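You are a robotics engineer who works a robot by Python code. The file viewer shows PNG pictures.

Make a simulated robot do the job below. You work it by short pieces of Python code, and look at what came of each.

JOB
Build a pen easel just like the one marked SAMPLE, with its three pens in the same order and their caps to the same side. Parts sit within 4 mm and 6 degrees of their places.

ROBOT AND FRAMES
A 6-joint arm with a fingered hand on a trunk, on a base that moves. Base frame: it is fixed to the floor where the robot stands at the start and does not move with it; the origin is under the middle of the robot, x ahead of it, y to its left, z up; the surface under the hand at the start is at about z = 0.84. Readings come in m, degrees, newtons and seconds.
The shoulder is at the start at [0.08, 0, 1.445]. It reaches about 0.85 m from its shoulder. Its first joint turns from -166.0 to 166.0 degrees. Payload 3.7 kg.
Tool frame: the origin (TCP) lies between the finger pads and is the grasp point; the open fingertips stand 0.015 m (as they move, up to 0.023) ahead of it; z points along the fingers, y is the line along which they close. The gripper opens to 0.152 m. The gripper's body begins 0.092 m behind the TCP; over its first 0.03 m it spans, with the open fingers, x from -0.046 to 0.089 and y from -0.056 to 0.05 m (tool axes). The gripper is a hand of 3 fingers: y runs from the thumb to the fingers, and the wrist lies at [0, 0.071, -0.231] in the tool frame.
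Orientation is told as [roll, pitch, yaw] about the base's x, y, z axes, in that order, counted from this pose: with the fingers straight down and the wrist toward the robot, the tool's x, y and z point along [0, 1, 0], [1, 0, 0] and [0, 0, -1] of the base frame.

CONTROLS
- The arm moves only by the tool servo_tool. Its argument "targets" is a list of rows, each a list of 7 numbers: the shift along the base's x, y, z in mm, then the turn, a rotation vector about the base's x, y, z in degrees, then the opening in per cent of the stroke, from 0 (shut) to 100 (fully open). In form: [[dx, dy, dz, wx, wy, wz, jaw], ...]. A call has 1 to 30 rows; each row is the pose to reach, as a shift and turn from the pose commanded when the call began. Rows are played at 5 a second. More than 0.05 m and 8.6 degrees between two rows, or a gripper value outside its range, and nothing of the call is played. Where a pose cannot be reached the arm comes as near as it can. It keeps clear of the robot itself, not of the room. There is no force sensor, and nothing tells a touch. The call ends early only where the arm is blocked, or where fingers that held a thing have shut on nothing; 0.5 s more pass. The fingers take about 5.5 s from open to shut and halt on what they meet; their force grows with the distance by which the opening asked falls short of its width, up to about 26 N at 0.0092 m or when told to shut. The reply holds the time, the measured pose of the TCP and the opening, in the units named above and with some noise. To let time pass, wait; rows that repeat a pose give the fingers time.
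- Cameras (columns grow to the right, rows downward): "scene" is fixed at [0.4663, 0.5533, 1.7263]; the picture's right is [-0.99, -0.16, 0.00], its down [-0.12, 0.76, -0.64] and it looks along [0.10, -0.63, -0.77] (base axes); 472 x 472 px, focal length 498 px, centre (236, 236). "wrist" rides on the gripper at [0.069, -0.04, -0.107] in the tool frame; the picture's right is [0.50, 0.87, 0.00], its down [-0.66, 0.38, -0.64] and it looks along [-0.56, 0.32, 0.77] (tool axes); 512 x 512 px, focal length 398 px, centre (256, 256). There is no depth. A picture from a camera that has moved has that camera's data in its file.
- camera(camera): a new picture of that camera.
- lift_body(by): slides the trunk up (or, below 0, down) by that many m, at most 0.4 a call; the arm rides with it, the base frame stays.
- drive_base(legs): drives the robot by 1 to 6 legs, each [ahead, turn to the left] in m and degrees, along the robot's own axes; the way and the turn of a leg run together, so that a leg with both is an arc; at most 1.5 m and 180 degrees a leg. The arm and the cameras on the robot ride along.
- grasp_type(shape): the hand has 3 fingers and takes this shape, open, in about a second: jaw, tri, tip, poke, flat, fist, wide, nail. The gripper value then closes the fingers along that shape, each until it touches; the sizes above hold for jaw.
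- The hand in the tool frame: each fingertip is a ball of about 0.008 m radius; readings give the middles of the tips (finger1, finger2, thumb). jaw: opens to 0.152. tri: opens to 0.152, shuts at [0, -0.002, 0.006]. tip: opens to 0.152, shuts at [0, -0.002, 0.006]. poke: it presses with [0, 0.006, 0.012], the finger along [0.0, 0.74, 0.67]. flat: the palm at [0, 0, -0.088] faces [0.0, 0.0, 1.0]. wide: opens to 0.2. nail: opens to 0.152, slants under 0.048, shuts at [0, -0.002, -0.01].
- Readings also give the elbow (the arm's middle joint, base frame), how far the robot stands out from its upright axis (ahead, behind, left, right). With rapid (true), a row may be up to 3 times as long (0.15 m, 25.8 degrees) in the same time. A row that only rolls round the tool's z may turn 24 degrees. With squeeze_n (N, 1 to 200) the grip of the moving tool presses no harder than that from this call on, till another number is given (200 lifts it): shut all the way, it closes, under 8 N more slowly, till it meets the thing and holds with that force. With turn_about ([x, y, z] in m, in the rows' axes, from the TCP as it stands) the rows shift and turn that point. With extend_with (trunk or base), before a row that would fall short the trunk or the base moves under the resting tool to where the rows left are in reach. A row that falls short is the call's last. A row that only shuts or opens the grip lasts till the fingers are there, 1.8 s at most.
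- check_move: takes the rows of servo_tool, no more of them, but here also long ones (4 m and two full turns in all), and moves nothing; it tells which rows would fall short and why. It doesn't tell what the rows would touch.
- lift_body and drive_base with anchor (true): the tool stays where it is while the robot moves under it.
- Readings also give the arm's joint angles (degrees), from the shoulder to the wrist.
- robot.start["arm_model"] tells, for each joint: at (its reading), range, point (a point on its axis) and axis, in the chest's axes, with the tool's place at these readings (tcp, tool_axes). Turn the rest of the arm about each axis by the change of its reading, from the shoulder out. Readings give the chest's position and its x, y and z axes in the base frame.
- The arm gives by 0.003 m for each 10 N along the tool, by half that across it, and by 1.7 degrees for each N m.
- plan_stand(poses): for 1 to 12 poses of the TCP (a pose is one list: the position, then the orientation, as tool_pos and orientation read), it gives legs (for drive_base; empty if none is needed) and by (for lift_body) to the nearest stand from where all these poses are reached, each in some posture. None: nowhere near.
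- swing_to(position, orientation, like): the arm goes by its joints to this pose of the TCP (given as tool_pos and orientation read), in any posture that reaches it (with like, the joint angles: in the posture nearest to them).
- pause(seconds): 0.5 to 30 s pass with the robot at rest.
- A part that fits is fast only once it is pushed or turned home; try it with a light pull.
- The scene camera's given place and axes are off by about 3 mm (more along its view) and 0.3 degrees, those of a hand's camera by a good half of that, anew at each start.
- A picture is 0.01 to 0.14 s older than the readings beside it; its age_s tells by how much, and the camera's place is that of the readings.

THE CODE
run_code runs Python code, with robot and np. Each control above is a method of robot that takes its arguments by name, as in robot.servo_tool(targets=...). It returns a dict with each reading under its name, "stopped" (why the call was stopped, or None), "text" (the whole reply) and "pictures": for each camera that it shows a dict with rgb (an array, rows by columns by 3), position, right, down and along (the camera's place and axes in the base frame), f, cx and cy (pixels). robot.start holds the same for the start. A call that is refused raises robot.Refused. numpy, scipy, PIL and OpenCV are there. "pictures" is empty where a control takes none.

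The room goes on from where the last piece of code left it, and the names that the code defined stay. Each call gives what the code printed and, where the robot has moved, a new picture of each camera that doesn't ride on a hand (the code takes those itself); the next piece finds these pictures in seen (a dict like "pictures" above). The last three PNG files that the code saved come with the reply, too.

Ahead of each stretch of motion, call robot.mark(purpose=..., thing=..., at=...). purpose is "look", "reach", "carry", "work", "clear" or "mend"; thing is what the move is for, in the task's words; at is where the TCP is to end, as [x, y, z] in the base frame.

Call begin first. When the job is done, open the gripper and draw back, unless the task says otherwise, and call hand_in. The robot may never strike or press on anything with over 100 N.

Request:
begin()

```text
The code runs in /workdir/runs/start0.
time: 0.0
tool_pos: [0.5323, -0.2747, 1.0841]
orientation: [0.0, 0.0, 0.0]
finger_gap: 0.1519
shape: jaw
fingertips: [[0.0729, 0.042, 0.0065], [-0.0734, 0.0421, 0.0072], [0.0003, -0.0838, 0.0062]]
joint angles: [27.9, 75.9, 0.0, 4.0, -19.4, -115.2, -30.5]
elbow: [0.3805, -0.1559, 1.392]
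trunk travel left (down, up): [-0.805, 0.035]
robot x, y, heading: [0.0044, -0.0033, 0.2]
stands out: [0.664, 0.268, 0.304, 0.361]
chest position: [0.0008, -0.0014, 1.4449]
chest axes: [[1.0, 0.0, 0.0], [0.0, 1.0, 0.0001], [0.0, -0.0001, 1.0]]
at 0 s; pictures: scene
```

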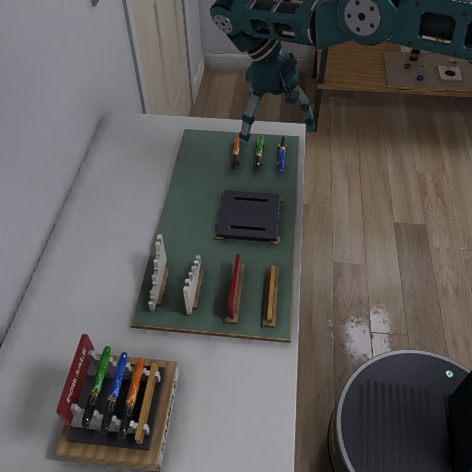

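```python
from PIL import Image
import cv2, json
print(robot.start.keys())
print(robot.start['arm_model'])
s=robot.start['pictures']['scene']
print({k:v for k,v in s.items() if k!='rgb'})
def up(rgb,box,k,name):
    x0,y0,x1,y1=box
    im=cv2.resize(np.ascontiguousarray(rgb[y0:y1,x0:x1]),None,fx=k,fy=k,interpolation=cv2.INTER_CUBIC)
    Image.fromarray(np.clip(im,0,255).astype(np.uint8)).save(name)
fr=[robot.camera(camera='scene')['pictures']['scene']['rgb'].astype(np.float32) for i in range(8)]
S0=np.mean(fr,0)
up(S0*1.4,(40,320,200,472),6,'a.png')
up(S0*1.4,(130,120,310,345),5,'b.png')
w=robot.camera(camera='wrist')
W0=w['pictures']['wrist']
print({k:v for k,v in W0.items() if k!='rgb'})
up(W0['rgb'],(0,0,512,512),2,'c.png')
```

```text
dict_keys(['stopped', 'text', 'time', 'tool_pos', 'orientation', 'finger_gap', 'shape', 'fingertips', 'joint angles', 'elbow', 'trunk travel left (down, up)', 'robot x, y, heading', 'stands out', 'chest position', 'chest axes', 'pictures', 'arm_model'])
{'at': [27.85, 75.88, 0.0, 4.03, -19.38, -115.17, -30.54], 'range': [[-164.0, 164.0], [-66.0, 124.0], [0.0, 0.0], [2.0, 147.0], [-164.0, 164.0], [-115.0, 55.0], [-172.0, 172.0]], 'point': [[0.0799, 0.0002, 0.0983], [0.0799, 0.0001, 0.0001], [0.1677, -0.0462, -0.0249], [0.3801, -0.1585, -0.0492], [0.4476, -0.1941, -0.0984], [0.6025, -0.276, -0.1295], [0.5575, -0.276, -0.1831]], 'axis': [[0.0, -0.0001, -1.0], [-0.4672, -0.8842, 0.0001], [0.0, 0.0, 0.0], [-0.4672, -0.8842, 0.0001], [0.8705, -0.46, -0.1751], [-0.3893, -0.8612, 0.3268], [-0.6427, -0.0001, -0.7661]], 'slides': [False, False, False, False, False, False, False], 'tcp': [0.5318, -0.276, -0.3601], 'tool_axes': [[0.0, 1.0, -0.0002], [1.0, 0.0, 0.0001], [0.0001, -0.0002, -1.0]]}
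{'position': array([0.4663, 0.5533, 1.7263]), 'right': array([-0.9875, -0.1574,  0.    ]), 'down': array([-0.1215,  0.762 , -0.6361]), 'along': array([ 0.1001, -0.6282, -0.7716]), 'f': 498.5, 'cx': 236.0, 'cy': 236.0, 'age_s': 0.077}
{'position': array([ 0.4931, -0.2064,  1.1902]), 'right': array([8.658e-01, 5.004e-01, 4.000e-04]), 'down': array([ 0.3826, -0.6627,  0.6438]), 'along': array([ 0.3224, -0.5572, -0.7653]), 'f': 397.6, 'cx': 256.0, 'cy': 256.0, 'age_s': 0.021}
at 0 s; pictures: a.png, b.png, c.png
```

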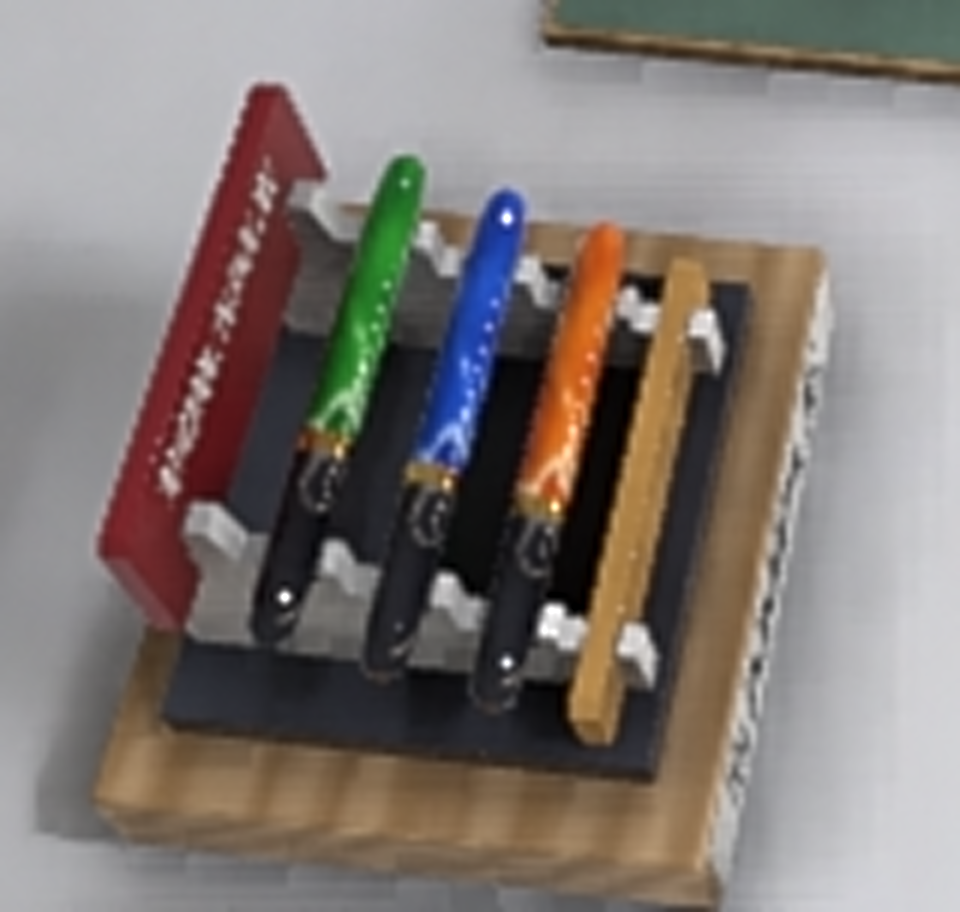

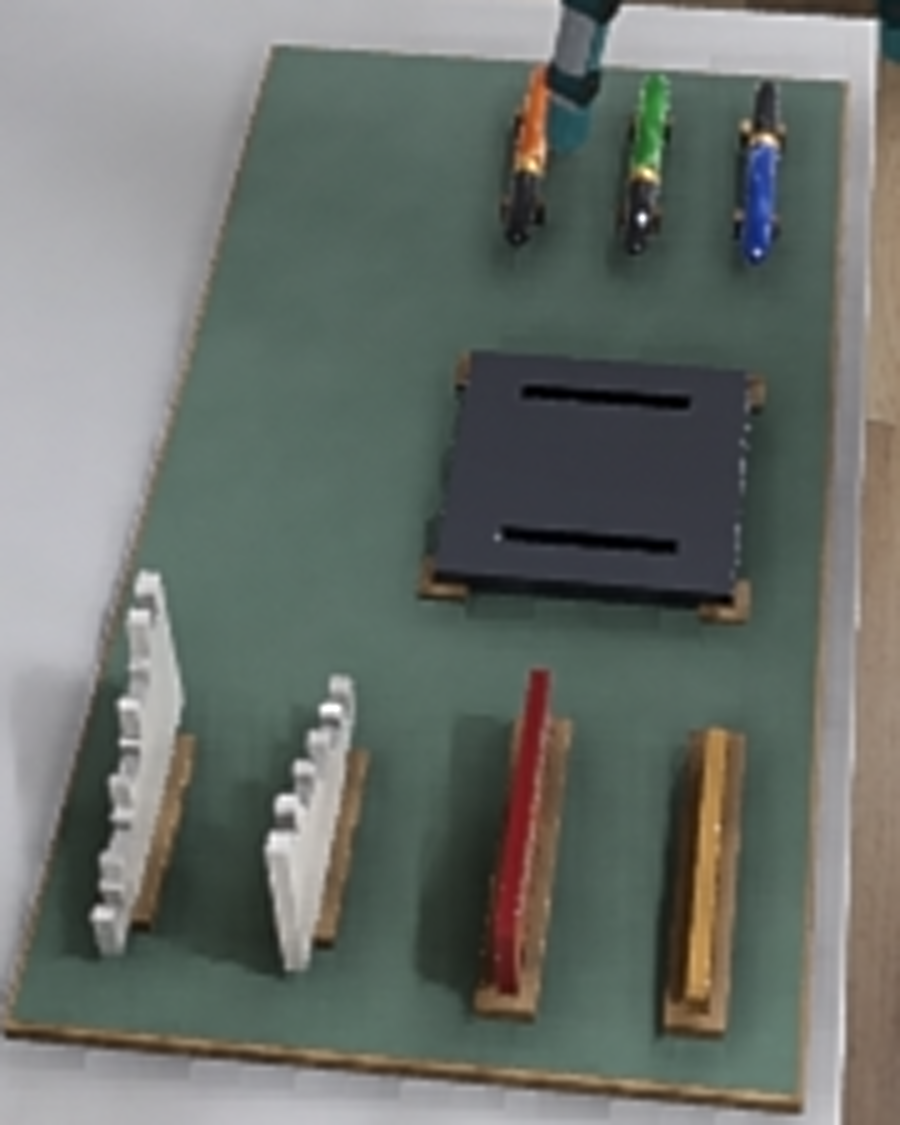

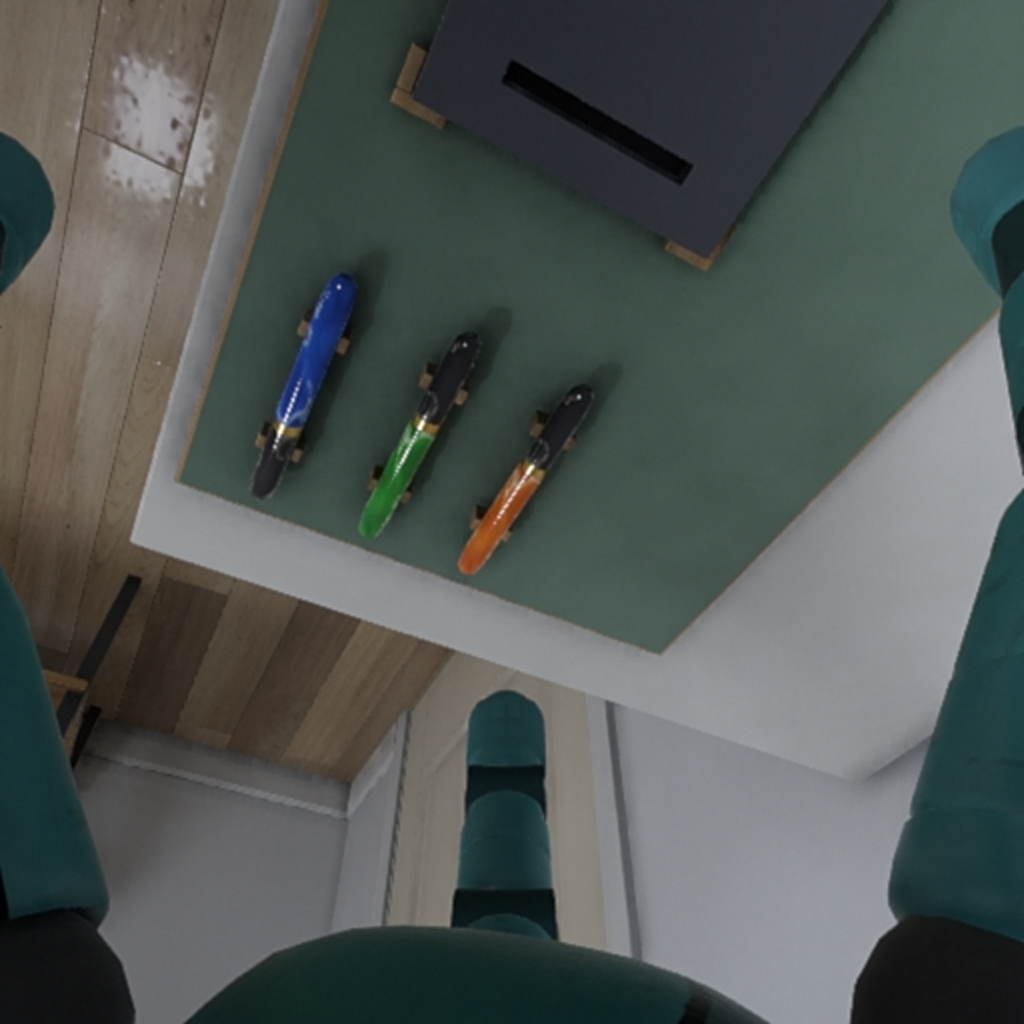

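```python
from scipy.spatial.transform import Rotation as Rot
from scipy.optimize import least_squares
SC=dict(s); SC['rgb']=S0
def ray(c,u,v):
    d=np.array(c['along'])+np.array(c['right'])*(u-c['cx'])/c['f']+np.array(c['down'])*(v-c['cy'])/c['f']
    return np.array(c['position']),d/np.linalg.norm(d)
def onz(c,u,v,z):
    p,d=ray(c,u,v); return p+d*(z-p[2])/d[2]
def proj(c,P):
    q=np.asarray(P)-np.array(c['position'])
    z=q@np.array(c['along'])
    return np.stack([c['cx']+c['f']*(q@np.array(c['right']))/z,c['cy']+c['f']*(q@np.array(c['down']))/z],-1)
def tri(*obs):
    A=np.zeros((3,3));b=np.zeros(3)
    for c,u,v in obs:
        p,d=ray(c,u,v);M=np.eye(3)-np.outer(d,d);A+=M;b+=M@p
    P=np.linalg.solve(A,b)
    return P,[np.round(proj(c,P)-[u,v],1) for c,u,v in obs]
np.set_printoptions(precision=4,suppress=True,linewidth=150)
B=lambda u,v:(SC,130+u/5,120+v/5)
A_=lambda u,v:(SC,40+u/6,320+v/6)
Wc=lambda u,v:(W0,u/2,v/2)
for n,a,b in [('mat far',B(272,45),Wc(661,654)),('mat near',B(848,83),Wc(177,481)),('plate far',B(472,351),Wc(706,257)),('plate near',B(747,371),Wc(412,96)),('slot far',B(523,385),Wc(681,185)),('slot near',B(690,396),Wc(501,82)),('blue end',B(755,262),Wc(345,275)),('green cap',B(636,252),Wc(472,333)),('green end',B(657,74),Wc(366,536))]:
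    print(n,*tri(a,b))
for n,a,z in [('mat',B(5,1025),.84),('mat',B(802,1100),.84),('plate',B(436,570),.855),('plate',B(735,592),.855),('barstand',B(665,1030),.845),('barstand',B(745,732),.85),('signstand',B(477,1012),.85),('signstand',B(570,720),.85),('s1',B(150,925),.84),('s1',B(195,738),.85),('s2',B(333,945),.84),('s2',B(368,752),.85),('sample',A_(163,715),.87),('sample',A_(655,770),.87),('sample',A_(750,285),.87)]:
    print(n,onz(*a,z))
```

```text
mat far [ 0.7782 -0.5066  0.8566] [array([0.2, 0.5]), array([0.1, 1.1])]
mat near [ 0.4669 -0.5103  0.868 ] [array([-1.1,  0.3]), array([-3.1, -0.2])]
plate far [ 0.6275 -0.2793  0.8717] [array([-0.1, -0.1]), array([-0.2, -0.4])]
plate near [ 0.4961 -0.2851  0.8731] [array([-0.4, -0.1]), array([-1.1, -0.6])]
slot far [ 0.6003 -0.2614  0.8713] [array([-0.3, -0.2]), array([-0.7, -0.9])]
slot near [ 0.5214 -0.265   0.8727] [array([-0.5, -0.1]), array([-1.5, -1.1])]
blue end [ 0.5004 -0.3601  0.8736] [array([-0.6, -0.1]), array([-1.6, -0.8])]
green cap [ 0.5587 -0.3555  0.8763] [array([-0.3, -0.2]), array([-0.7, -0.7])]
green end [ 0.563  -0.4739  0.8919] [array([-0., -0.]), array([-0. , -0.1])]
mat [0.7531 0.0937 0.84  ]
mat [0.4339 0.0766 0.84  ]
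plate [ 0.6225 -0.1552  0.855 ]
plate [ 0.4869 -0.1637  0.855 ]
barstand [0.4908 0.057  0.845 ]
barstand [ 0.4744 -0.0904  0.85  ]
signstand [0.5657 0.0636 0.85  ]
signstand [ 0.5503 -0.0849  0.85  ]
s1 [0.7074 0.0391 0.84  ]
s1 [ 0.7093 -0.0497  0.85  ]
s2 [0.6307 0.0366 0.84  ]
s2 [ 0.6338 -0.0542  0.85  ]
sample [0.7861 0.3337 0.87  ]
sample [0.6473 0.3264 0.87  ]
sample [0.6565 0.1843 0.87  ]
at 0 s; pictures: none, as the robot has not moved
```

```python
AM=robot.start['arm_model']
q0=np.array(AM['at']);PT=np.array(AM['point']);AX=np.array(AM['axis']);RG=np.array(AM['range'])
T0=np.array(AM['tcp']);R0m=np.array(AM['tool_axes']).T
RB=np.array([[0,1,0],[1,0,0],[0,0,-1.]]).T
def ori2R(o): return Rot.from_euler('xyz',o,degrees=True).as_matrix()@RB
def R2ori(R): return Rot.from_matrix(R@RB.T).as_euler('xyz',degrees=True)
J=[0,1,3,4,5,6]
def rod(a,t):
    K=np.array([[0,-a[2],a[1]],[a[2],0,-a[0]],[-a[1],a[0],0]]);return np.eye(3)+np.sin(t)*K+(1-np.cos(t))*K@K
def fk(q,pts=False):
    R=np.eye(3);t=np.zeros(3);P=[]
    for k,j in enumerate(J):
        P.append(R@PT[j]+t)
        Rj=rod(AX[j]/np.linalg.norm(AX[j]),np.radians(q[k]-q0[j]))
        t=t+R@(PT[j]-Rj@PT[j]);R=R@Rj
    if pts: return np.array(P)
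    return R@T0+t,R@R0m
CH=np.array(robot.start['chest position'])
def ik(p,R,qi,ch=None):
    ch=CH if ch is None else ch
    def f(q):
        a,b=fk(q);return np.r_[(a+ch-p)*1000,np.degrees(Rot.from_matrix(b@R.T).as_rotvec())*2]
    lo,hi=RG[J,0],RG[J,1]
    r=least_squares(f,np.clip(qi,lo+.01,hi-.01),bounds=(lo,hi),max_nfev=40)
    return r.x,np.linalg.norm(r.fun)
import time
t=time.time()
rng=np.random.default_rng(0)
for n,p in [('plate',[.56,-.2,.93]),('s1',[.71,0,.9]),('s2',[.635,0,.9]),('pen',[.5,-.41,.88])]:
    print(n)
    for yaw in range(-180,180,45):
        sol=[]
        for qi in ([0,60,60,0,-60,0],[0,60,60,0,-60,150],[0,60,60,0,-60,-150],[0,60,60,60,30,100],[0,60,60,-60,30,-100],[0,60,60,150,30,0]):
            q,e=ik(np.array(p),ori2R([0,0,yaw]),np.array(qi,float))
            if e<1 and not any(np.abs(q-x).max()<2 for x in sol): sol.append(q)
        print(' ',yaw,[list(np.round(x).astype(int).tolist()) for x in sol])
print(time.time()-t)
```

```text
plate
  -180 [[26, 28, 70, 19, -62, 151]]
  -135 [[30, 37, 53, 39, -81, 102]]
  -90 []
  -45 []
  0 []
  45 []
  90 [[15, 37, 53, -39, -81, -102]]
  135 [[19, 28, 70, -19, -62, -151]]
s1
  -180 []
  -135 []
  -90 []
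  -45 []
  0 []
  45 []
  90 []
  135 []
s2
  -180 []
  -135 [[6, 43, 35, 37, -56, 115]]
  -90 []
  -45 []
  0 []
  45 []
  90 []
  135 [[-6, 43, 35, -37, -56, -114]]
pen
  -180 []
  -135 []
  -90 []
  -45 []
  0 []
  45 []
  90 []
  135 []
4.300822496414185
at 0 s; pictures: none, as the robot has not moved
```

```python
def sols(p,R,ch):
    sol=[]
    az=-np.degrees(np.arctan2(p[1]-ch[1],p[0]-ch[0]-.08))
    for qi in ([az,60,60,0,-60,0],[az,60,60,20,-60,140],[az,60,60,-20,-60,-140]):
        q,e=ik(np.array(p),R,np.array(qi,float),ch)
        if e<1 and not any(np.abs(q-x).max()<2 for x in sol): sol.append(q)
    return sol
for cz in (1.38,1.32,1.26):
  for n,p in [('plate',[.56,-.2,.93]),('s1',[.71,0,.9]),('s2',[.635,0,.9]),('pen',[.5,-.41,.88])]:
    print(cz,n,end=': ')
    for yaw in range(-180,180,30):
        sol=sols(p,ori2R([0,0,yaw]),np.array([0,0,cz]))
        if sol: print(yaw,[np.round(x).astype(int).tolist() for x in sol],end='; ')
    print()
```

```text
1.38 plate: -180 [[26, 30, 81, 17, -74, 155]]; -150 [[29, 34, 73, 34, -85, 124]]; -120 [[30, 41, 59, 41, -98, 96]]; -90 [[29, 52, 38, 36, -108, 67]]; 30 [[17, 62, 16, -29, -106, -48]]; 60 [[15, 46, 50, -40, -104, -82]]; 90 [[15, 37, 67, -38, -92, -111]]; 120 [[17, 31, 78, -26, -79, -139]]; 150 [[21, 29, 83, -6, -72, -172]]; 
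1.38 s1: 
1.38 s2: -150 [[4, 36, 62, 23, -66, 143]]; -120 [[7, 44, 48, 37, -77, 109]]; 120 [[-7, 44, 48, -37, -77, -109]]; 150 [[-4, 36, 62, -23, -66, -143]]; 
1.38 pen: -180 [[50, 51, 28, 36, -56, 116]]; 90 [[39, 52, 26, -37, -56, -114]]; 120 [[42, 43, 45, -15, -50, -157]]; 150 [[46, 43, 45, 14, -50, 159]]; 
1.32 plate: -180 [[26, 33, 89, 16, -85, 158]]; -150 [[29, 37, 81, 34, -94, 130]]; -120 [[30, 43, 68, 42, -107, 104]]; 0 [[20, 72, 5, -14, -115, -22]]; 60 [[15, 47, 61, -42, -113, -91]]; 90 [[15, 40, 75, -39, -100, -117]]; 120 [[17, 35, 86, -26, -89, -144]]; 
1.32 s1: -150 [[4, 58, 30, 25, -57, 139]]; 150 [[-4, 58, 30, -25, -57, -139]]; 
1.32 s2: -150 [[4, 38, 72, 22, -77, 147]]; -120 [[7, 44, 61, 36, -87, 117]]; -90 [[7, 54, 40, 40, -98, 87]]; 90 [[-7, 54, 40, -40, -98, -87]]; 120 [[-7, 44, 61, -36, -87, -117]]; 150 [[-4, 38, 72, -22, -77, -147]]; 
1.32 pen: -180 [[50, 47, 49, 31, -71, 127]]; -150 [[51, 64, 13, 41, -74, 88]]; 90 [[39, 48, 49, -32, -72, -125]]; 120 [[42, 42, 59, -13, -64, -160]]; 150 [[46, 42, 60, 12, -63, 162]]; 
1.26 plate: -180 [[26, 38, 94, 16, -95, 161]]; -150 [[29, 41, 86, 34, -102, 136]]; -120 [[30, 47, 74, 45, -114, 111]]; 90 [[15, 44, 81, -41, -108, -124]]; 120 [[17, 39, 91, -26, -98, -149]]; 
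1.26 s1: -150 [[4, 58, 45, 22, -69, 145]]; 150 [[-4, 58, 45, -22, -69, -145]]; 
1.26 s2: -150 [[4, 41, 79, 21, -86, 151]]; -120 [[7, 47, 69, 36, -96, 123]]; -90 [[7, 55, 52, 42, -107, 95]]; -60 [[6, 72, 13, 33, -108, 58]]; 60 [[-6, 72, 13, -33, -108, -58]]; 90 [[-7, 55, 52, -42, -107, -95]]; 120 [[-7, 47, 69, -36, -96, -123]]; 150 [[-4, 41, 79, -21, -86, -151]]; 
1.26 pen: -180 [[50, 49, 60, 30, -81, 133]]; -150 [[51, 58, 40, 39, -90, 102]]; 60 [[37, 59, 38, -40, -91, -100]]; 90 [[39, 49, 59, -30, -82, -132]]; 120 [[42, 45, 68, -12, -74, -163]]; 150 [[46, 44, 68, 11, -74, 164]];
at 0 s; pictures: none, as the robot has not moved
```

```python
SH=PT[1].copy(); WR=R0m.T@(PT[5]-T0)
L1=np.linalg.norm(PT[3]-PT[1]);L2=np.linalg.norm(PT[5]-PT[3])
e1=np.degrees(np.arcsin((PT[3]-PT[1])[2]/L1));e2=np.degrees(np.arcsin((PT[5]-PT[3])[2]/L2))
AXn=AX/np.maximum(np.linalg.norm(AX,axis=1,keepdims=True),1e-9)
def sang(a,b,n): return np.degrees(np.arctan2(np.cross(a,b)@n,a@b-(a@n)*(b@n)))
wrap=lambda a:(a+180)%360-180
def aik(p,R,ch):
    W=np.asarray(p)-ch+R@WR-SH
    d=np.linalg.norm(W)
    if d>L1+L2-1e-4: return None
    j1=-np.degrees(np.arctan2(W[1],W[0]))
    el=np.degrees(np.arcsin(W[2]/d))
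    a=np.degrees(np.arccos((L1**2+d*d-L2**2)/(2*L1*d)));b=np.degrees(np.arccos((L2**2+d*d-L1**2)/(2*L2*d)))
    j2=q0[1]+(el-a-e1); j4=q0[3]+(a+b)-(e2-e1)
    Ra=rod(AXn[0],np.radians(j1-q0[0]))@rod(AXn[1],np.radians(j2-q0[1]+j4-q0[3]))
    M=Ra.T@R@R0m.T
    a7=M@AXn[6]
    j6=-np.degrees(np.arccos(np.clip(a7@AXn[4],-1,1)))
    d5=sang(AXn[6],a7,AXn[4])
    M2=(rod(AXn[4],np.radians(d5))@rod(AXn[5],np.radians(j6-q0[5]))).T@M
    d7=sang(AXn[5],M2@AXn[5],AXn[6])
    return np.array([j1,j2,j4,wrap(q0[4]+d5),j6,wrap(q0[6]+d7)])
def okq(q,m=2): return q is not None and q[2]>25 and np.all(q>RG[J,0]+m) and np.all(q<RG[J,1]-m)
print(aik([.56,-.2,.93],ori2R([0,0,-150]),np.array([0,0,1.38])))
def crange(p,R,bx,lift=.05):
    z=[c for c in np.arange(1.1,1.485,.01) if okq(aik(p,R,np.array([bx,0,c]))) and okq(aik(np.array(p)+[0,0,lift],R,np.array([bx,0,c])))]
    return f'{z[0]:.2f}-{z[-1]:.2f}({aik(p,R,np.array([bx,0,z[len(z)//2]]))[5]:.0f})' if z else None
jobs=[('s1>L',[.72,-.005,.885],[.56,-.165,.9],90),('s1>R',[.72,-.005,.885],[.56,-.263,.9],90),('s2>L',[.64,-.01,.885],[.56,-.165,.9],-90),('s2>R',[.64,-.01,.885],[.56,-.263,.9],-90),('bar',[.482,-.015,.87],[.505,-.215,.9],0),('sign',[.558,-.01,.91],[.615,-.212,.97],0),('sign180',[.558,-.01,.91],[.615,-.212,.97],180),('orange',[.62,-.41,.875],[.53,-.214,.91],0),('blue',[.503,-.42,.875],[.555,-.214,.92],180),('green',[.56,-.415,.875],[.58,-.214,.93],0)]
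for bx in (0.0,0.08,0.12):
    print('base',bx)
    for n,a,b,d in jobs:
        o=[]
        for y in (0,60,120,180,-120,-60):
            ra=crange(a,ori2R([0,0,y+2]),bx);rb=crange(b,ori2R([0,0,y+d+2]),bx,.03)
            if ra and rb:o.append(f'{y}: {ra} > {rb}')
        print('  ',n,' | '.join(o))
print(onz(SC,335,420,.3),onz(SC,298,400,.84),onz(SC,305,130,.84))
```

```text
[ 29.3401  34.0404  73.1013  33.7152 -84.9863 124.403 ]
base 0.0
   s1>L 
   s1>R 
   s2>L -120: 1.12-1.40(119) > 1.38-1.48(-168)
   s2>R 
   bar 60: 1.48-1.48(-55) > 1.35-1.48(-84) | 120: 1.28-1.48(-120) > 1.19-1.48(-148) | -120: 1.31-1.48(111) > 1.35-1.48(86)
   sign 60: 1.45-1.45(-55) > 1.28-1.34(-85) | 120: 1.26-1.48(-122) > 1.10-1.48(-146) | -120: 1.28-1.48(115) > 1.23-1.39(100)
   sign180 60: 1.45-1.45(-55) > 1.23-1.39(100) | -120: 1.28-1.48(115) > 1.28-1.34(-85)
   orange 
   blue 60: 1.10-1.27(-108) > 1.31-1.45(91)
   green 120: 1.10-1.31(-160) > 1.11-1.48(-147) | 180: 1.10-1.25(134) > 1.10-1.48(156)
base 0.08
   s1>L 120: 1.10-1.41(-124) > 1.27-1.48(124)
   s1>R 120: 1.10-1.41(-124) > 1.26-1.48(113)
   s2>L 120: 1.24-1.48(-120) > 1.48-1.48(-48)
   s2>R 120: 1.24-1.48(-120) > 1.42-1.45(-57)
   bar 120: 1.32-1.48(-118) > 1.25-1.48(-152) | -120: 1.35-1.48(108) > 1.42-1.48(83)
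   sign 120: 1.33-1.48(-121) > 1.23-1.48(-149) | -120: 1.35-1.48(114) > 1.38-1.48(93)
   sign180 -120: 1.35-1.48(114) > 1.40-1.48(-86)
   orange 60: 1.13-1.13(-103) > 1.39-1.48(-89) | 120: 1.10-1.35(-162) > 1.24-1.48(-152) | 180: 1.10-1.31(134) > 1.25-1.48(147)
   blue 60: 1.17-1.41(-112) > 1.40-1.48(87)
   green 60: 1.10-1.33(-111) > 1.39-1.48(-86) | 120: 1.19-1.43(-166) > 1.23-1.48(-149) | 180: 1.10-1.39(131) > 1.22-1.48(152)
base 0.12
   s1>L 120: 1.19-1.47(-120) > 1.30-1.48(122)
   s1>R 120: 1.19-1.47(-120) > 1.30-1.48(111)
   s2>L 
   s2>R 120: 1.27-1.48(-120) > 1.44-1.48(-62) | -120: 1.29-1.48(113) > 1.45-1.48(168)
   bar 120: 1.33-1.48(-116) > 1.26-1.48(-156) | -120: 1.36-1.48(106) > 1.45-1.48(78)
   sign 120: 1.35-1.48(-120) > 1.27-1.48(-151) | -120: 1.37-1.48(113) > 1.43-1.48(91)
   sign180 -120: 1.37-1.48(113) > 1.43-1.48(-89)
   orange 60: 1.10-1.30(-109) > 1.40-1.48(-93) | 120: 1.10-1.41(-165) > 1.26-1.48(-154) | 180: 1.10-1.37(132) > 1.27-1.48(144)
   blue 60: 1.20-1.45(-113) > 1.43-1.48(84)
   green 60: 1.16-1.39(-111) > 1.41-1.48(-90) | 120: 1.36-1.47(-166) > 1.26-1.48(-152) | 180: 1.10-1.43(129) > 1.26-1.48(149)
[0.2667 0.0173 0.3   ] [0.4097 0.1945 0.84  ] [ 0.4513 -0.5777  0.84  ]
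at 0 s; pictures: none, as the robot has not moved
```

```python
PICS={}
def shot(name=None,n=8,cam='wrist'):
    rs=[robot.camera(camera=cam) for i in range(n)]
    c=dict(rs[-1]['pictures'][cam])
    c['rgb']=np.mean([r['pictures'][cam]['rgb'].astype(np.float32) for r in rs],0)
    for k in ('position','right','down','along'): c[k]=np.mean([r['pictures'][cam][k] for r in rs],0)
    c['rs']=[{k:v for k,v in r.items() if k!='pictures'} for r in rs]
    c['poss']=np.array([r['pictures'][cam]['position'] for r in rs])
    if name: PICS[name]=c
    return c
c=shot('w0')
print(c['rs'][0]); print(c['poss'])
print(np.std([robot.camera(camera='wrist')['pictures']['wrist']['rgb'].astype(float) for i in range(4)],0).mean())
def lean(R,dirdeg,ang):
    d=np.array([np.cos(np.radians(dirdeg)),np.sin(np.radians(dirdeg)),0]);ax=np.cross([0,0,1],d)
    return rod(ax,np.radians(ang))@R
for bx in (.06,.08,.1):
  for L in (0,10,20):
    print(bx,L,'s1',crange([.72,-.005,.885],lean(ori2R([0,0,-118]),92,L),bx),crange([.56,-.165,.9],lean(ori2R([0,0,-28]),182,L),bx),'s2',crange([.64,-.005,.885],lean(ori2R([0,0,122]),-88,L),bx),crange([.56,-.263,.9],lean(ori2R([0,0,32]),182,L),bx))
```

```text
{'stopped': None, 'text': 'taken', 'taken': ''}
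[[ 0.4931 -0.2064  1.1902]
 [ 0.4931 -0.2064  1.1902]
 [ 0.4931 -0.2064  1.1902]
 [ 0.4931 -0.2064  1.1902]
 [ 0.4931 -0.2064  1.1902]
 [ 0.4931 -0.2064  1.1902]
 [ 0.4931 -0.2064  1.1902]
 [ 0.4931 -0.2064  1.1902]]
3.824159530657081
0.06 0 s1 1.10-1.36(119) None s2 1.21-1.48(-120) None
0.06 10 s1 1.10-1.38(119) None s2 1.24-1.48(-121) 1.42-1.48(-57)
0.06 20 s1 1.12-1.38(119) None s2 1.25-1.48(-123) 1.40-1.48(-60)
0.08 0 s1 1.12-1.40(119) None s2 1.24-1.48(-120) 1.44-1.45(-54)
0.08 10 s1 1.16-1.41(118) None s2 1.26-1.48(-121) 1.43-1.48(-59)
0.08 20 s1 1.17-1.42(118) None s2 1.27-1.48(-123) 1.41-1.48(-62)
0.1 0 s1 1.17-1.43(117) None s2 1.26-1.48(-120) 1.45-1.47(-58)
0.1 10 s1 1.20-1.45(116) None s2 1.28-1.48(-121) 1.44-1.48(-62)
0.1 20 s1 1.21-1.45(118) None s2 1.29-1.48(-123) 1.42-1.48(-64)
at 0 s; pictures: none, as the robot has not moved
```

```python
from scipy.interpolate import PchipInterpolator, CubicSpline
class St: pass
st=St(); st.p=T0+CH; st.R=R0m.copy(); st.jaw=100.; st.ch=CH.copy(); st.Rc=np.eye(3); st.q=q0[J].copy(); st.yaw=0.; st.tilt=np.zeros(2)
LOG=[]
def upd(r,show=True):
    st.ch=np.array(r['chest position']); st.Rc=np.array(r['chest axes']).T; st.q=np.array(r['joint angles'])[J]; st.last=r
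    LOG.append((st.p.copy(),st.R.copy(),{k:v for k,v in r.items() if k!='pictures'}))
    if show: print('stopped',r['stopped'],'t',r['time'],'pos',r['tool_pos'],'cmd',st.p,'ori',r['orientation'],'gap',r['finger_gap'],'\n tips',r['fingertips'],'q',st.q,'chest',st.ch)
def mkR(yaw,tilt=(0,0)): return Rot.from_rotvec([tilt[0],tilt[1],0],degrees=True).as_matrix()@ori2R([0,0,yaw])
def wik(p,R,ch=None,Rc=None):
    ch=st.ch if ch is None else ch; Rc=st.Rc if Rc is None else Rc
    return aik(Rc.T@(np.asarray(p)-ch),Rc.T@R,np.zeros(3))
def plan(wps,v=.03,w=7.5,ease=True):
    # wps: (p,yaw,tilt,jaw)
    X=[np.r_[st.p,st.yaw,st.tilt,st.jaw]]+[np.r_[p,y,t,j] for p,y,t,j in wps]; X=np.array(X,float)
    def cost(D): return np.maximum.reduce([np.linalg.norm(D[:,:3],axis=1)/v,np.linalg.norm(D[:,3:6],axis=1)/w,np.abs(D[:,6])/3.6,np.full(len(D),1e-4)])
    u=np.r_[0,np.cumsum(cost(np.diff(X,axis=0)))]
    f=PchipInterpolator(u,X,axis=0); uu=np.linspace(0,u[-1],600); Y=f(uu)
    sl=np.r_[0,np.cumsum(cost(np.diff(Y,axis=0)))]
    n=1
    while True:
        k=np.arange(n); sp=np.minimum(1,np.minimum((k+1)/2.5,(n-k)/3.)) if ease else np.ones(n)
        if sp.sum()>=sl[-1]-1e-6: break
        n+=1
    return f(np.interp(np.cumsum(sp)/sp.sum()*sl[-1],sl,uu))
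def poses(Y): return [(y[:3],mkR(y[3],y[4:6]),y[6]) for y in Y]
def torows(P): return [[*((p-st.p)*1000).tolist(),*Rot.from_matrix(R@st.R.T).as_rotvec(degrees=True).tolist(),float(np.clip(j,0,100))] for p,R,j in P]
def showq(P):
    for p,R,j in P:
        q=wik(p,R); print(p,np.round(R2ori(R),1),round(j,1),None if q is None else np.round(q,1),'' if okq(q,.5) else '!!')
def play(P,yaw,tilt=(0,0),**kw):
    for i in range(0,len(P),30):
        Q=P[i:i+30]
        r=robot.servo_tool(targets=torows(Q),**kw)
        st.p=np.array(Q[-1][0]);st.R=Q[-1][1];st.jaw=float(Q[-1][2])
        upd(r)
        if r['stopped']: print(r['text']); break
    st.yaw=yaw;st.tilt=np.array(tilt,float)
    return r
def go(wps,v=.03,w=7.5,ease=True,**kw):
    Y=plan(wps,v,w,ease);P=poses(Y)
    return play(P,Y[-1][3],Y[-1][4:6],**kw)
P=poses(plan([([.535,-.27,1.03],45,(0,0),100),([.51,-.245,1.0],90,(0,0),100)]))
showq(P)
print(robot.check_move(targets=torows(P))['text'])
```

```text
[ 0.533  -0.2774  1.0804] [0. 0. 3.] 100.0 [  27.5   66.9   23.8  -23.2 -124.2  -37.8] !!
[ 0.5338 -0.277   1.0719] [0.  0.  8.9] 100.0 [  26.9   64.8   26.5  -26.5 -122.7  -43.9] !!
[ 0.5344 -0.2762  1.0619] [ 0.   0.  16.2] 100.0 [  26.1   61.9   30.8  -30.2 -120.7  -51.4] !!
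[ 0.5347 -0.2749  1.0525] [ 0.   0.  23.6] 100.0 [  25.3   58.9   35.3  -33.5 -118.5  -58.8] !!
[ 0.5349 -0.2734  1.0439] [ 0.  0. 31.] 100.0 [  24.6   55.9   39.8  -36.2 -116.   -66. ] !!
[ 0.535  -0.2717  1.0361] [ 0.   0.  38.4] 100.0 [  24.    53.1   44.3  -38.3 -113.2  -72.9] 
[ 0.535  -0.2698  1.0294] [ 0.   0.  45.7] 100.0 [  23.4   50.3   48.7  -39.8 -110.2  -79.6] 
[ 0.5339 -0.2674  1.0232] [ 0.   0.  53.1] 100.0 [  22.9   47.3   53.5  -40.8 -107.2  -86.3] 
[ 0.5312 -0.2641  1.0174] [ 0.   0.  60.5] 100.0 [  22.5   44.    58.8  -41.2 -104.3  -93.1] 
[ 0.5271 -0.2601  1.0121] [ 0.   0.  67.9] 100.0 [  22.2   40.7   64.2  -41.  -101.3  -99.8] 
[ 0.522  -0.2555  1.0074] [ 0.   0.  75.2] 100.0 [  22.    37.4   69.6  -40.1  -98.4 -106.5] 
[ 0.5162 -0.2504  1.0033] [ 0.   0.  82.6] 100.0 [  21.9   34.1   74.8  -38.7  -95.5 -113.1] 
[ 0.5121 -0.2468  1.001 ] [ 0.   0.  87.5] 100.0 [  21.9   32.    78.2  -37.4  -93.6 -117.5] 
[ 0.51  -0.245  1.   ] [ 0.  0. 90.] 100.0 [  21.9   31.    79.8  -36.6  -92.7 -119.7] 
would fall short: row 3, 4, 5, 6, 7, 8, 9, 10, 11, 12, 13, 14 (row 3: joint 3 at its end (1 is at the shoulder); short by 0.005 m and 4.0 degrees; another posture of the arm reaches the last pose; with extend_with the robot looks for a place from which the rows are in reach)
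fingertips at the last pose, as now bent (base frame): [[0.436, -0.202, 0.994], [0.582, -0.202, 0.994], [0.509, -0.328, 0.994]]
at 0 s; pictures: scene
```

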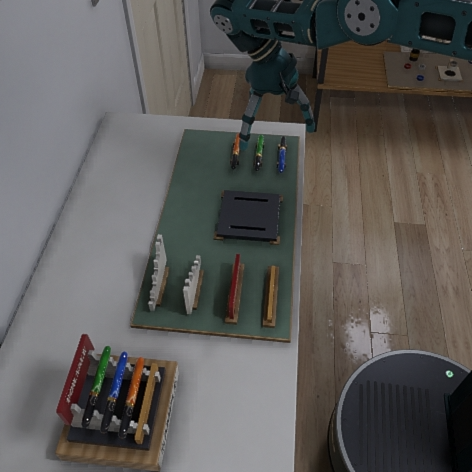

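```python
def swing(p,yaw,tilt=(0,0)):
    R=mkR(yaw,tilt);q=wik(p,R);print('aim q',q)
    r=robot.swing_to(position=[float(x) for x in p],orientation=R2ori(R).tolist(),like=[float(x) for x in np.insert(q,2,0)])
    st.p=np.array(p,float);st.R=R;st.yaw=yaw;st.tilt=np.array(tilt,float);upd(r);return r
robot.mark(purpose='reach',thing='first white side of the easel',at=[.64,0,.89])
r=swing([.51,-.245,1.0],90)
print(r['text'])
c=shot('w1');print({k:c[k] for k in('position','right','down','along')})
up(c['rgb']*1.5,(0,0,512,512),2,'c.png')
```

```text
aim q [  21.9437   30.9968   79.778   -36.6456  -92.7078 -119.748 ]
stopped None t 2.8 pos [0.5116, -0.245, 1.0005] cmd [ 0.51  -0.245  1.   ] ori [0.1, 0.0, 90.0] gap 0.1519 
 tips [[0.0729, 0.042, 0.0065], [-0.0734, 0.0421, 0.0072], [0.0003, -0.0838, 0.0062]] q [  22.    31.3   79.5  -36.6  -92.8 -119.9] chest [ 0.0009 -0.0014  1.4444]
time: 2.8
tool_pos: [0.5116, -0.245, 1.0005]
orientation: [0.1, 0.0, 90.0]
finger_gap: 0.1519
shape: jaw
fingertips: [[0.0729, 0.042, 0.0065], [-0.0734, 0.0421, 0.0072], [0.0003, -0.0838, 0.0062]]
joint angles: [22.0, 31.3, 0.0, 79.5, -36.6, -92.8, -119.9]
elbow: [0.2729, -0.0774, 1.1709]
trunk travel left (down, up): [-0.805, 0.035]
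robot x, y, heading: [0.0044, -0.0033, 0.2]
stands out: [0.595, 0.268, 0.304, 0.339]
chest position: [0.0009, -0.0014, 1.4444]
chest axes: [[1.0, 0.0, -0.0002], [0.0, 1.0, 0.0001], [0.0002, -0.0001, 1.0]]
{'position': array([ 0.4423, -0.2844,  1.1067]), 'right': array([-0.4989,  0.8667,  0.0035]), 'down': array([0.6657, 0.3806, 0.6418]), 'along': array([ 0.5548,  0.3225, -0.7669])}
at 3 s; pictures: scene, c.png
```

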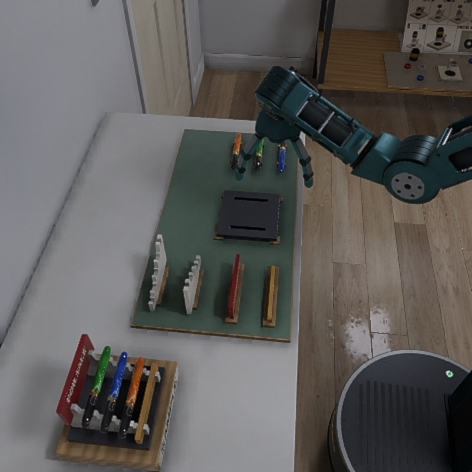

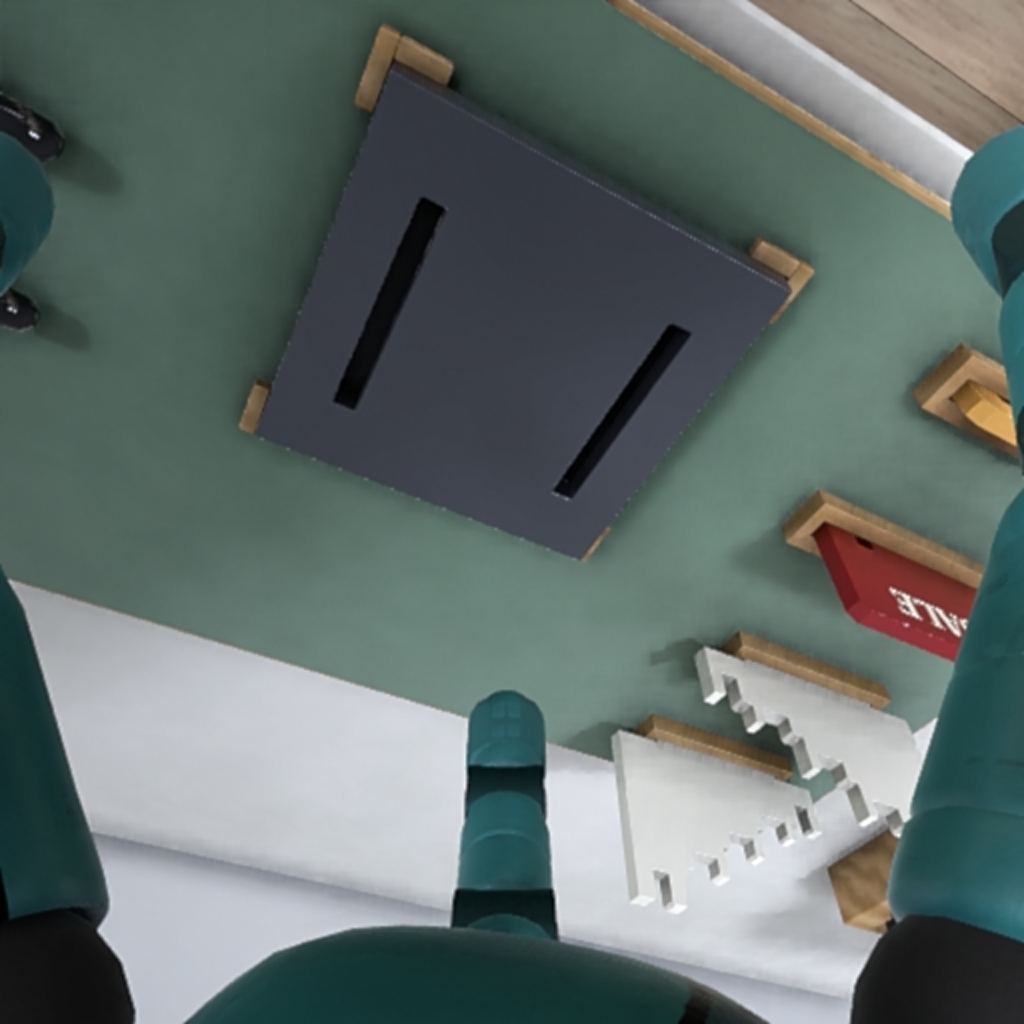

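```python
from PIL import ImageDraw
def view(c,box,k,name,g=1.5,gam=1.,segs=None,pts=None,grid=True):
    x0,y0,x1,y1=box
    a=255*np.clip(c['rgb'][y0:y1,x0:x1]*g/255,0,1)**gam
    im=np.clip(cv2.resize(np.ascontiguousarray(a.astype(np.float32)),None,fx=k,fy=k,interpolation=cv2.INTER_CUBIC),0,255).astype(np.uint8)
    T=lambda uv:tuple(int(round(x*16)) for x in ((np.array(uv)-[x0,y0])*k-.5))
    if segs is not None:
        for sg in segs: cv2.line(im,T(proj(c,sg[0])),T(proj(c,sg[1])),sg[2] if len(sg)>2 else (255,0,255),1,cv2.LINE_AA,4)
    if pts is not None:
        for p in pts: cv2.circle(im,T(proj(c,p)),48,(255,255,0),1,cv2.LINE_AA,4)
    if grid:
        stp=10 if k>=4 else 50
        for x in range(-(-x0//stp)*stp,x1,stp): cv2.line(im,((x-x0)*k,0),((x-x0)*k,6),(255,255,0),1);cv2.putText(im,str(x),((x-x0)*k-10,18),0,.35,(255,255,0),1)
        for y in range(-(-y0//stp)*stp,y1,stp): cv2.line(im,(0,(y-y0)*k),(6,(y-y0)*k),(255,255,0),1);cv2.putText(im,str(y),(8,(y-y0)*k+4),0,.35,(255,255,0),1)
    Image.fromarray(im).save(name)
w0=PICS['w0'];w1=PICS['w1']
view(w1,(295,300,465,470),6,'a.png',1.3)
view(w1,(385,160,512,340),6,'b.png',1.8)
h=lambda c,u,v:(c,u/2,v/2)
for n,*o in [('plate farR',B(472,351),Wc(706,257),h(w1,258,434)),('plate nearR',B(747,371),Wc(412,96),h(w1,392,68)),('farL',B(436,570),h(w1,580,559)),('nearL',B(735,592),h(w1,790,291)),('slotR far R',Wc(681,185),h(w1,334,402)),('slotR near R',Wc(501,82),h(w1,422,196)),('slotR far L',Wc(694,165),h(w1,354,410)),('slotR near L',Wc(512,59),h(w1,446,208))]:
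    print(n,*tri(*o))
for u,v in [(671,324),(691,333),(571,499),(554,492)]: print(onz(w1,u/2,v/2,.871))
print(tri(B(148,572),h(w1,638,905)),tri(B(340,678),h(w1,712,703)),tri(B(540,670),h(w1,853,618)))
```

```text
plate farR [ 0.6281 -0.2811  0.8692] [array([-0.2,  0.1]), array([-1.6,  0.7]), array([1.1, 0.8])]
plate nearR [ 0.4963 -0.2875  0.87  ] [array([-0.4,  0.1]), array([-1.8,  1.7]), array([2.4, 0.7])]
farL [ 0.6218 -0.1464  0.8671] [array([-0.5, -0.5]), array([ 1.4, -1.4])]
nearL [ 0.489  -0.1531  0.8686] [array([-1.1, -0.4]), array([ 3. , -3.2])]
slotR far R [ 0.6032 -0.2628  0.8663] [array([0. , 0.5]), array([ 0.6, -0.2])]
slotR near R [ 0.5237 -0.2668  0.8655] [array([0.2, 0.8]), array([ 0.9, -0.4])]
slotR far L [ 0.6039 -0.2549  0.8642] [array([0.1, 1.1]), array([ 1.1, -0.4])]
slotR near L [ 0.5237 -0.2587  0.8637] [array([0.3, 1.1]), array([ 1.1, -0.5])]
[ 0.5187 -0.1802  0.871 ]
[ 0.5181 -0.1726  0.871 ]
[ 0.596 -0.169  0.871]
[ 0.5964 -0.1764  0.871 ]
(array([ 0.721 , -0.0591,  0.9503]), [array([-0.2, -0.4]), array([ 0.7, -0.8])]) (array([ 0.647 , -0.0624,  0.8915]), [array([-0.7, -0.6]), array([ 1.7, -1.7])]) (array([ 0.5639, -0.0673,  0.9084]), [array([-1.4, -0.8]), array([ 3.5, -3.2])])
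at 3 s; pictures: a.png, b.png
```

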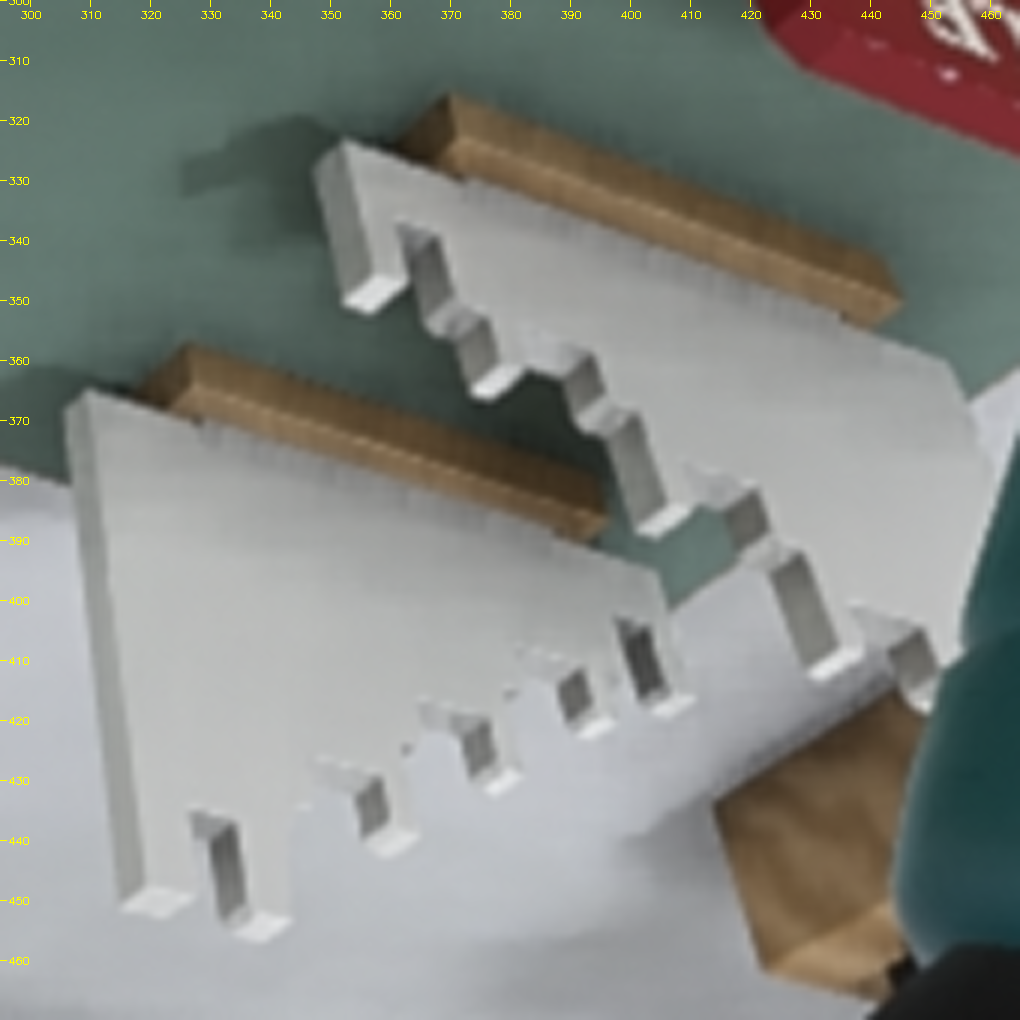

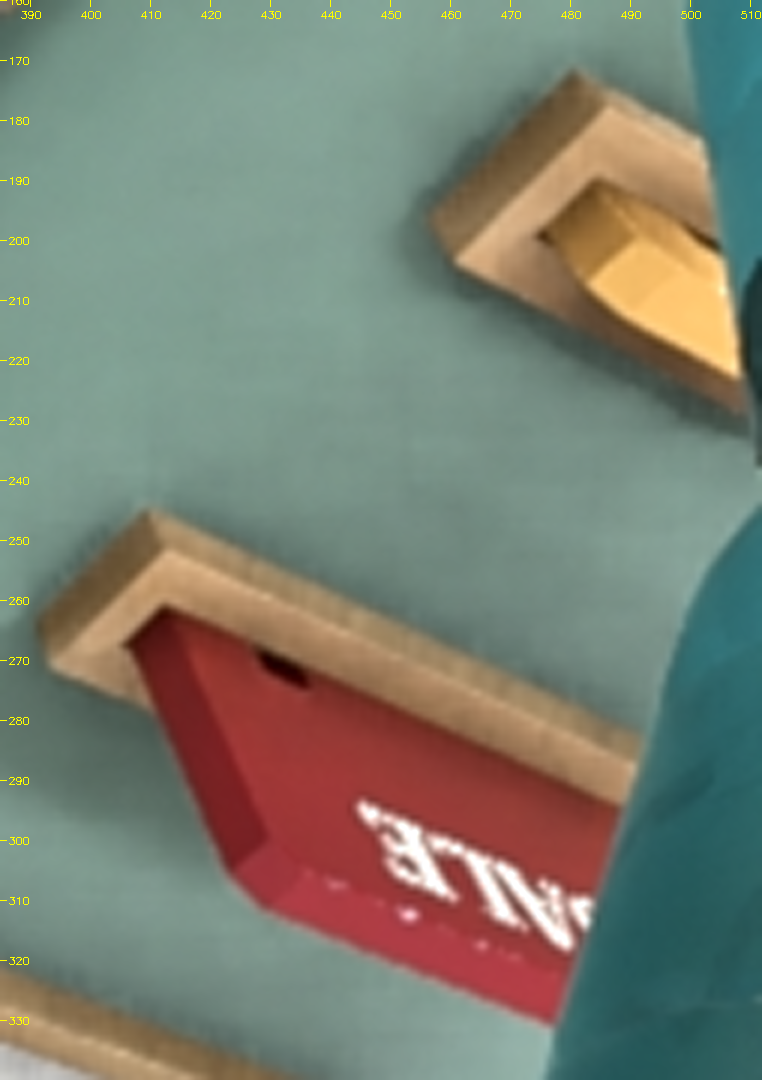

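```python
def stand(a,t):
    th=np.radians(t)
    xy=np.array([a,0.]) if abs(t)<1e-6 else a/th*np.array([np.sin(th),1-np.cos(th)])
    return xy,rod([0,0,1],th)
def cr(p,R,S,lift=.03,m=1.5):
    xy,Rc=S
    z=[c for c in np.arange(1.2,1.485,.01) if okq(wik(p,R,np.r_[xy,c],Rc),m) and okq(wik(np.array(p)+[0,0,lift],R,np.r_[xy,c],Rc),m)]
    return f'{z[0]:.2f}-{z[-1]:.2f}({wik(p,R,np.r_[xy,z[len(z)//2]],Rc)[5]:.0f})' if z else '--'
for a,t in [(0,0),(.03,0),(.05,0),(.08,0),(.03,15),(.05,15),(.07,15),(.05,25),(.08,25)]:
    S=stand(a,t);print('##',a,t,S[0]+.08*S[1][:2,0])
    for L in (0,10): print('  s1 lean',L,cr([.724,-.012,.9],lean(mkR(183),-87,L),S),cr([.567,-.17,.9],lean(mkR(273),3,L),S), 'R:',cr([.572,-.257,.9],lean(mkR(273),3,L),S))
    print('  s2',cr([.648,.003,.9],mkR(123),S),'R',cr([.572,-.264,.9],mkR(33),S),'L',cr([.567,-.178,.9],mkR(33),S),'| y0',cr([.648,.003,.9],mkR(3),S,.015),cr([.572,-.264,.9],mkR(273),S),'| -57',cr([.640,.003,.9],mkR(-57),S),cr([.572,-.256,.9],mkR(213),S))
    print('  bar',cr([.485,-.01,.88],mkR(183),S),cr([.515,-.22,.9],mkR(183),S),'sign',cr([.56,-.01,.9],mkR(183),S),cr([.61,-.215,.98],mkR(183),S))
    print('  orange',cr([.62,-.41,.88],mkR(183),S),cr([.62,-.41,.88],mkR(123),S),'green',cr([.56,-.415,.88],mkR(183),S),'blue',cr([.503,-.42,.88],mkR(183),S),cr([.56,-.217,.92],mkR(3),S),'|',cr([.503,-.42,.88],mkR(63),S),cr([.56,-.217,.92],mkR(243),S))
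```

```text
## 0 0 [0.08 0.  ]
  s1 lean 0 -- 1.36-1.38(64) R: --
  s1 lean 10 -- -- R: --
  s2 1.20-1.41(-119) R -- L -- | y0 -- -- | -57 -- 1.20-1.43(117)
  bar -- 1.20-1.48(149) sign -- 1.20-1.48(155)
  orange -- -- green 1.20-1.25(128) blue 1.20-1.35(126) -- | 1.20-1.28(-104) 1.30-1.44(91)
## 0.03 0 [0.11 0.  ]
  s1 lean 0 -- 1.40-1.43(61) R: --
  s1 lean 10 1.37-1.38(164) -- R: --
  s2 1.20-1.46(-121) R -- L -- | y0 -- -- | -57 -- 1.20-1.47(116)
  bar -- 1.20-1.48(148) sign -- 1.20-1.48(155)
  orange -- 1.20-1.25(-156) green 1.20-1.32(128) blue 1.20-1.39(125) -- | 1.20-1.34(-108) 1.34-1.48(88)
## 0.05 0 [0.13 0.  ]
  s1 lean 0 -- 1.43-1.46(58) R: --
  s1 lean 10 1.39-1.41(166) -- R: --
  s2 1.20-1.48(-121) R 1.37-1.38(-58) L 1.44-1.44(-48) | y0 -- -- | -57 -- 1.21-1.48(115)
  bar -- 1.22-1.48(147) sign -- 1.20-1.48(155)
  orange 1.20-1.24(129) 1.20-1.30(-159) green 1.20-1.35(127) blue 1.20-1.41(124) -- | 1.20-1.38(-109) 1.36-1.48(87)
## 0.08 0 [0.16 0.  ]
  s1 lean 0 -- 1.45-1.48(57) R: 1.42-1.42(49)
  s1 lean 10 1.42-1.46(165) 1.45-1.45(61) R: --
  s2 1.22-1.48(-122) R 1.40-1.43(-59) L 1.46-1.48(-50) | y0 -- -- | -57 1.43-1.43(51) 1.25-1.48(113)
  bar -- 1.24-1.48(145) sign -- 1.24-1.48(154)
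  orange 1.20-1.31(128) 1.20-1.36(-161) green 1.20-1.39(126) blue 1.20-1.44(122) -- | 1.20-1.42(-112) 1.39-1.48(86)
## 0.03 15 [0.1069 0.0246]
  s1 lean 0 -- 1.39-1.41(59) R: --
  s1 lean 10 1.32-1.36(166) -- R: --
  s2 1.20-1.46(-123) R -- L -- | y0 -- -- | -57 -- 1.20-1.44(115)
  bar 1.41-1.48(168) 1.20-1.48(146) sign 1.46-1.48(169) 1.20-1.48(152)
  orange -- -- green 1.20-1.25(125) blue 1.20-1.35(123) -- | 1.20-1.29(-107) 1.33-1.45(87)
## 0.05 15 [0.1267 0.0272]
  s1 lean 0 1.40-1.42(169) 1.42-1.44(56) R: --
  s1 lean 10 1.34-1.40(165) -- R: --
  s2 1.20-1.48(-124) R 1.34-1.34(-63) L 1.42-1.42(-52) | y0 -- -- | -57 -- 1.20-1.46(114)
  bar 1.38-1.48(168) 1.21-1.48(144) sign 1.44-1.48(169) 1.20-1.48(152)
  orange -- 1.20-1.23(-160) green 1.20-1.29(124) blue 1.20-1.37(121) -- | 1.20-1.33(-109) 1.35-1.48(83)
## 0.07 15 [0.1465 0.0298]
  s1 lean 0 1.41-1.45(168) 1.44-1.46(54) R: --
  s1 lean 10 1.35-1.44(164) -- R: --
  s2 1.20-1.48(-126) R 1.36-1.38(-64) L 1.44-1.45(-51) | y0 -- -- | -57 -- 1.22-1.48(112)
  bar 1.35-1.48(167) 1.22-1.48(143) sign 1.41-1.48(169) 1.20-1.48(152)
  orange -- 1.20-1.28(-162) green 1.20-1.32(124) blue 1.20-1.38(121) -- | 1.20-1.36(-111) 1.38-1.48(82)
## 0.05 25 [0.1209 0.0445]
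  s1 lean 0 1.31-1.40(168) 1.40-1.41(55) R: --
  s1 lean 10 1.29-1.38(165) -- R: --
  s2 1.20-1.48(-125) R -- L 1.40-1.40(-54) | y0 -- -- | -57 -- 1.20-1.44(112)
  bar 1.30-1.48(166) 1.20-1.48(143) sign 1.35-1.48(167) 1.20-1.48(150)
  orange -- -- green 1.20-1.23(122) blue 1.20-1.33(120) -- | 1.20-1.28(-109) 1.34-1.45(83)
## 0.08 25 [0.15  0.051]
  s1 lean 0 1.30-1.45(167) 1.43-1.45(52) R: --
  s1 lean 10 1.31-1.43(164) -- R: --
  s2 1.20-1.48(-128) R 1.34-1.36(-67) L 1.43-1.44(-54) | y0 -- -- | -57 -- 1.21-1.46(110)
  bar 1.27-1.48(164) 1.22-1.48(140) sign 1.31-1.48(167) 1.20-1.48(150)
  orange -- 1.20-1.24(-164) green 1.20-1.28(121) blue 1.20-1.35(119) -- | 1.20-1.33(-112) 1.37-1.48(79)
at 3 s; pictures: none, as the robot has not moved
```

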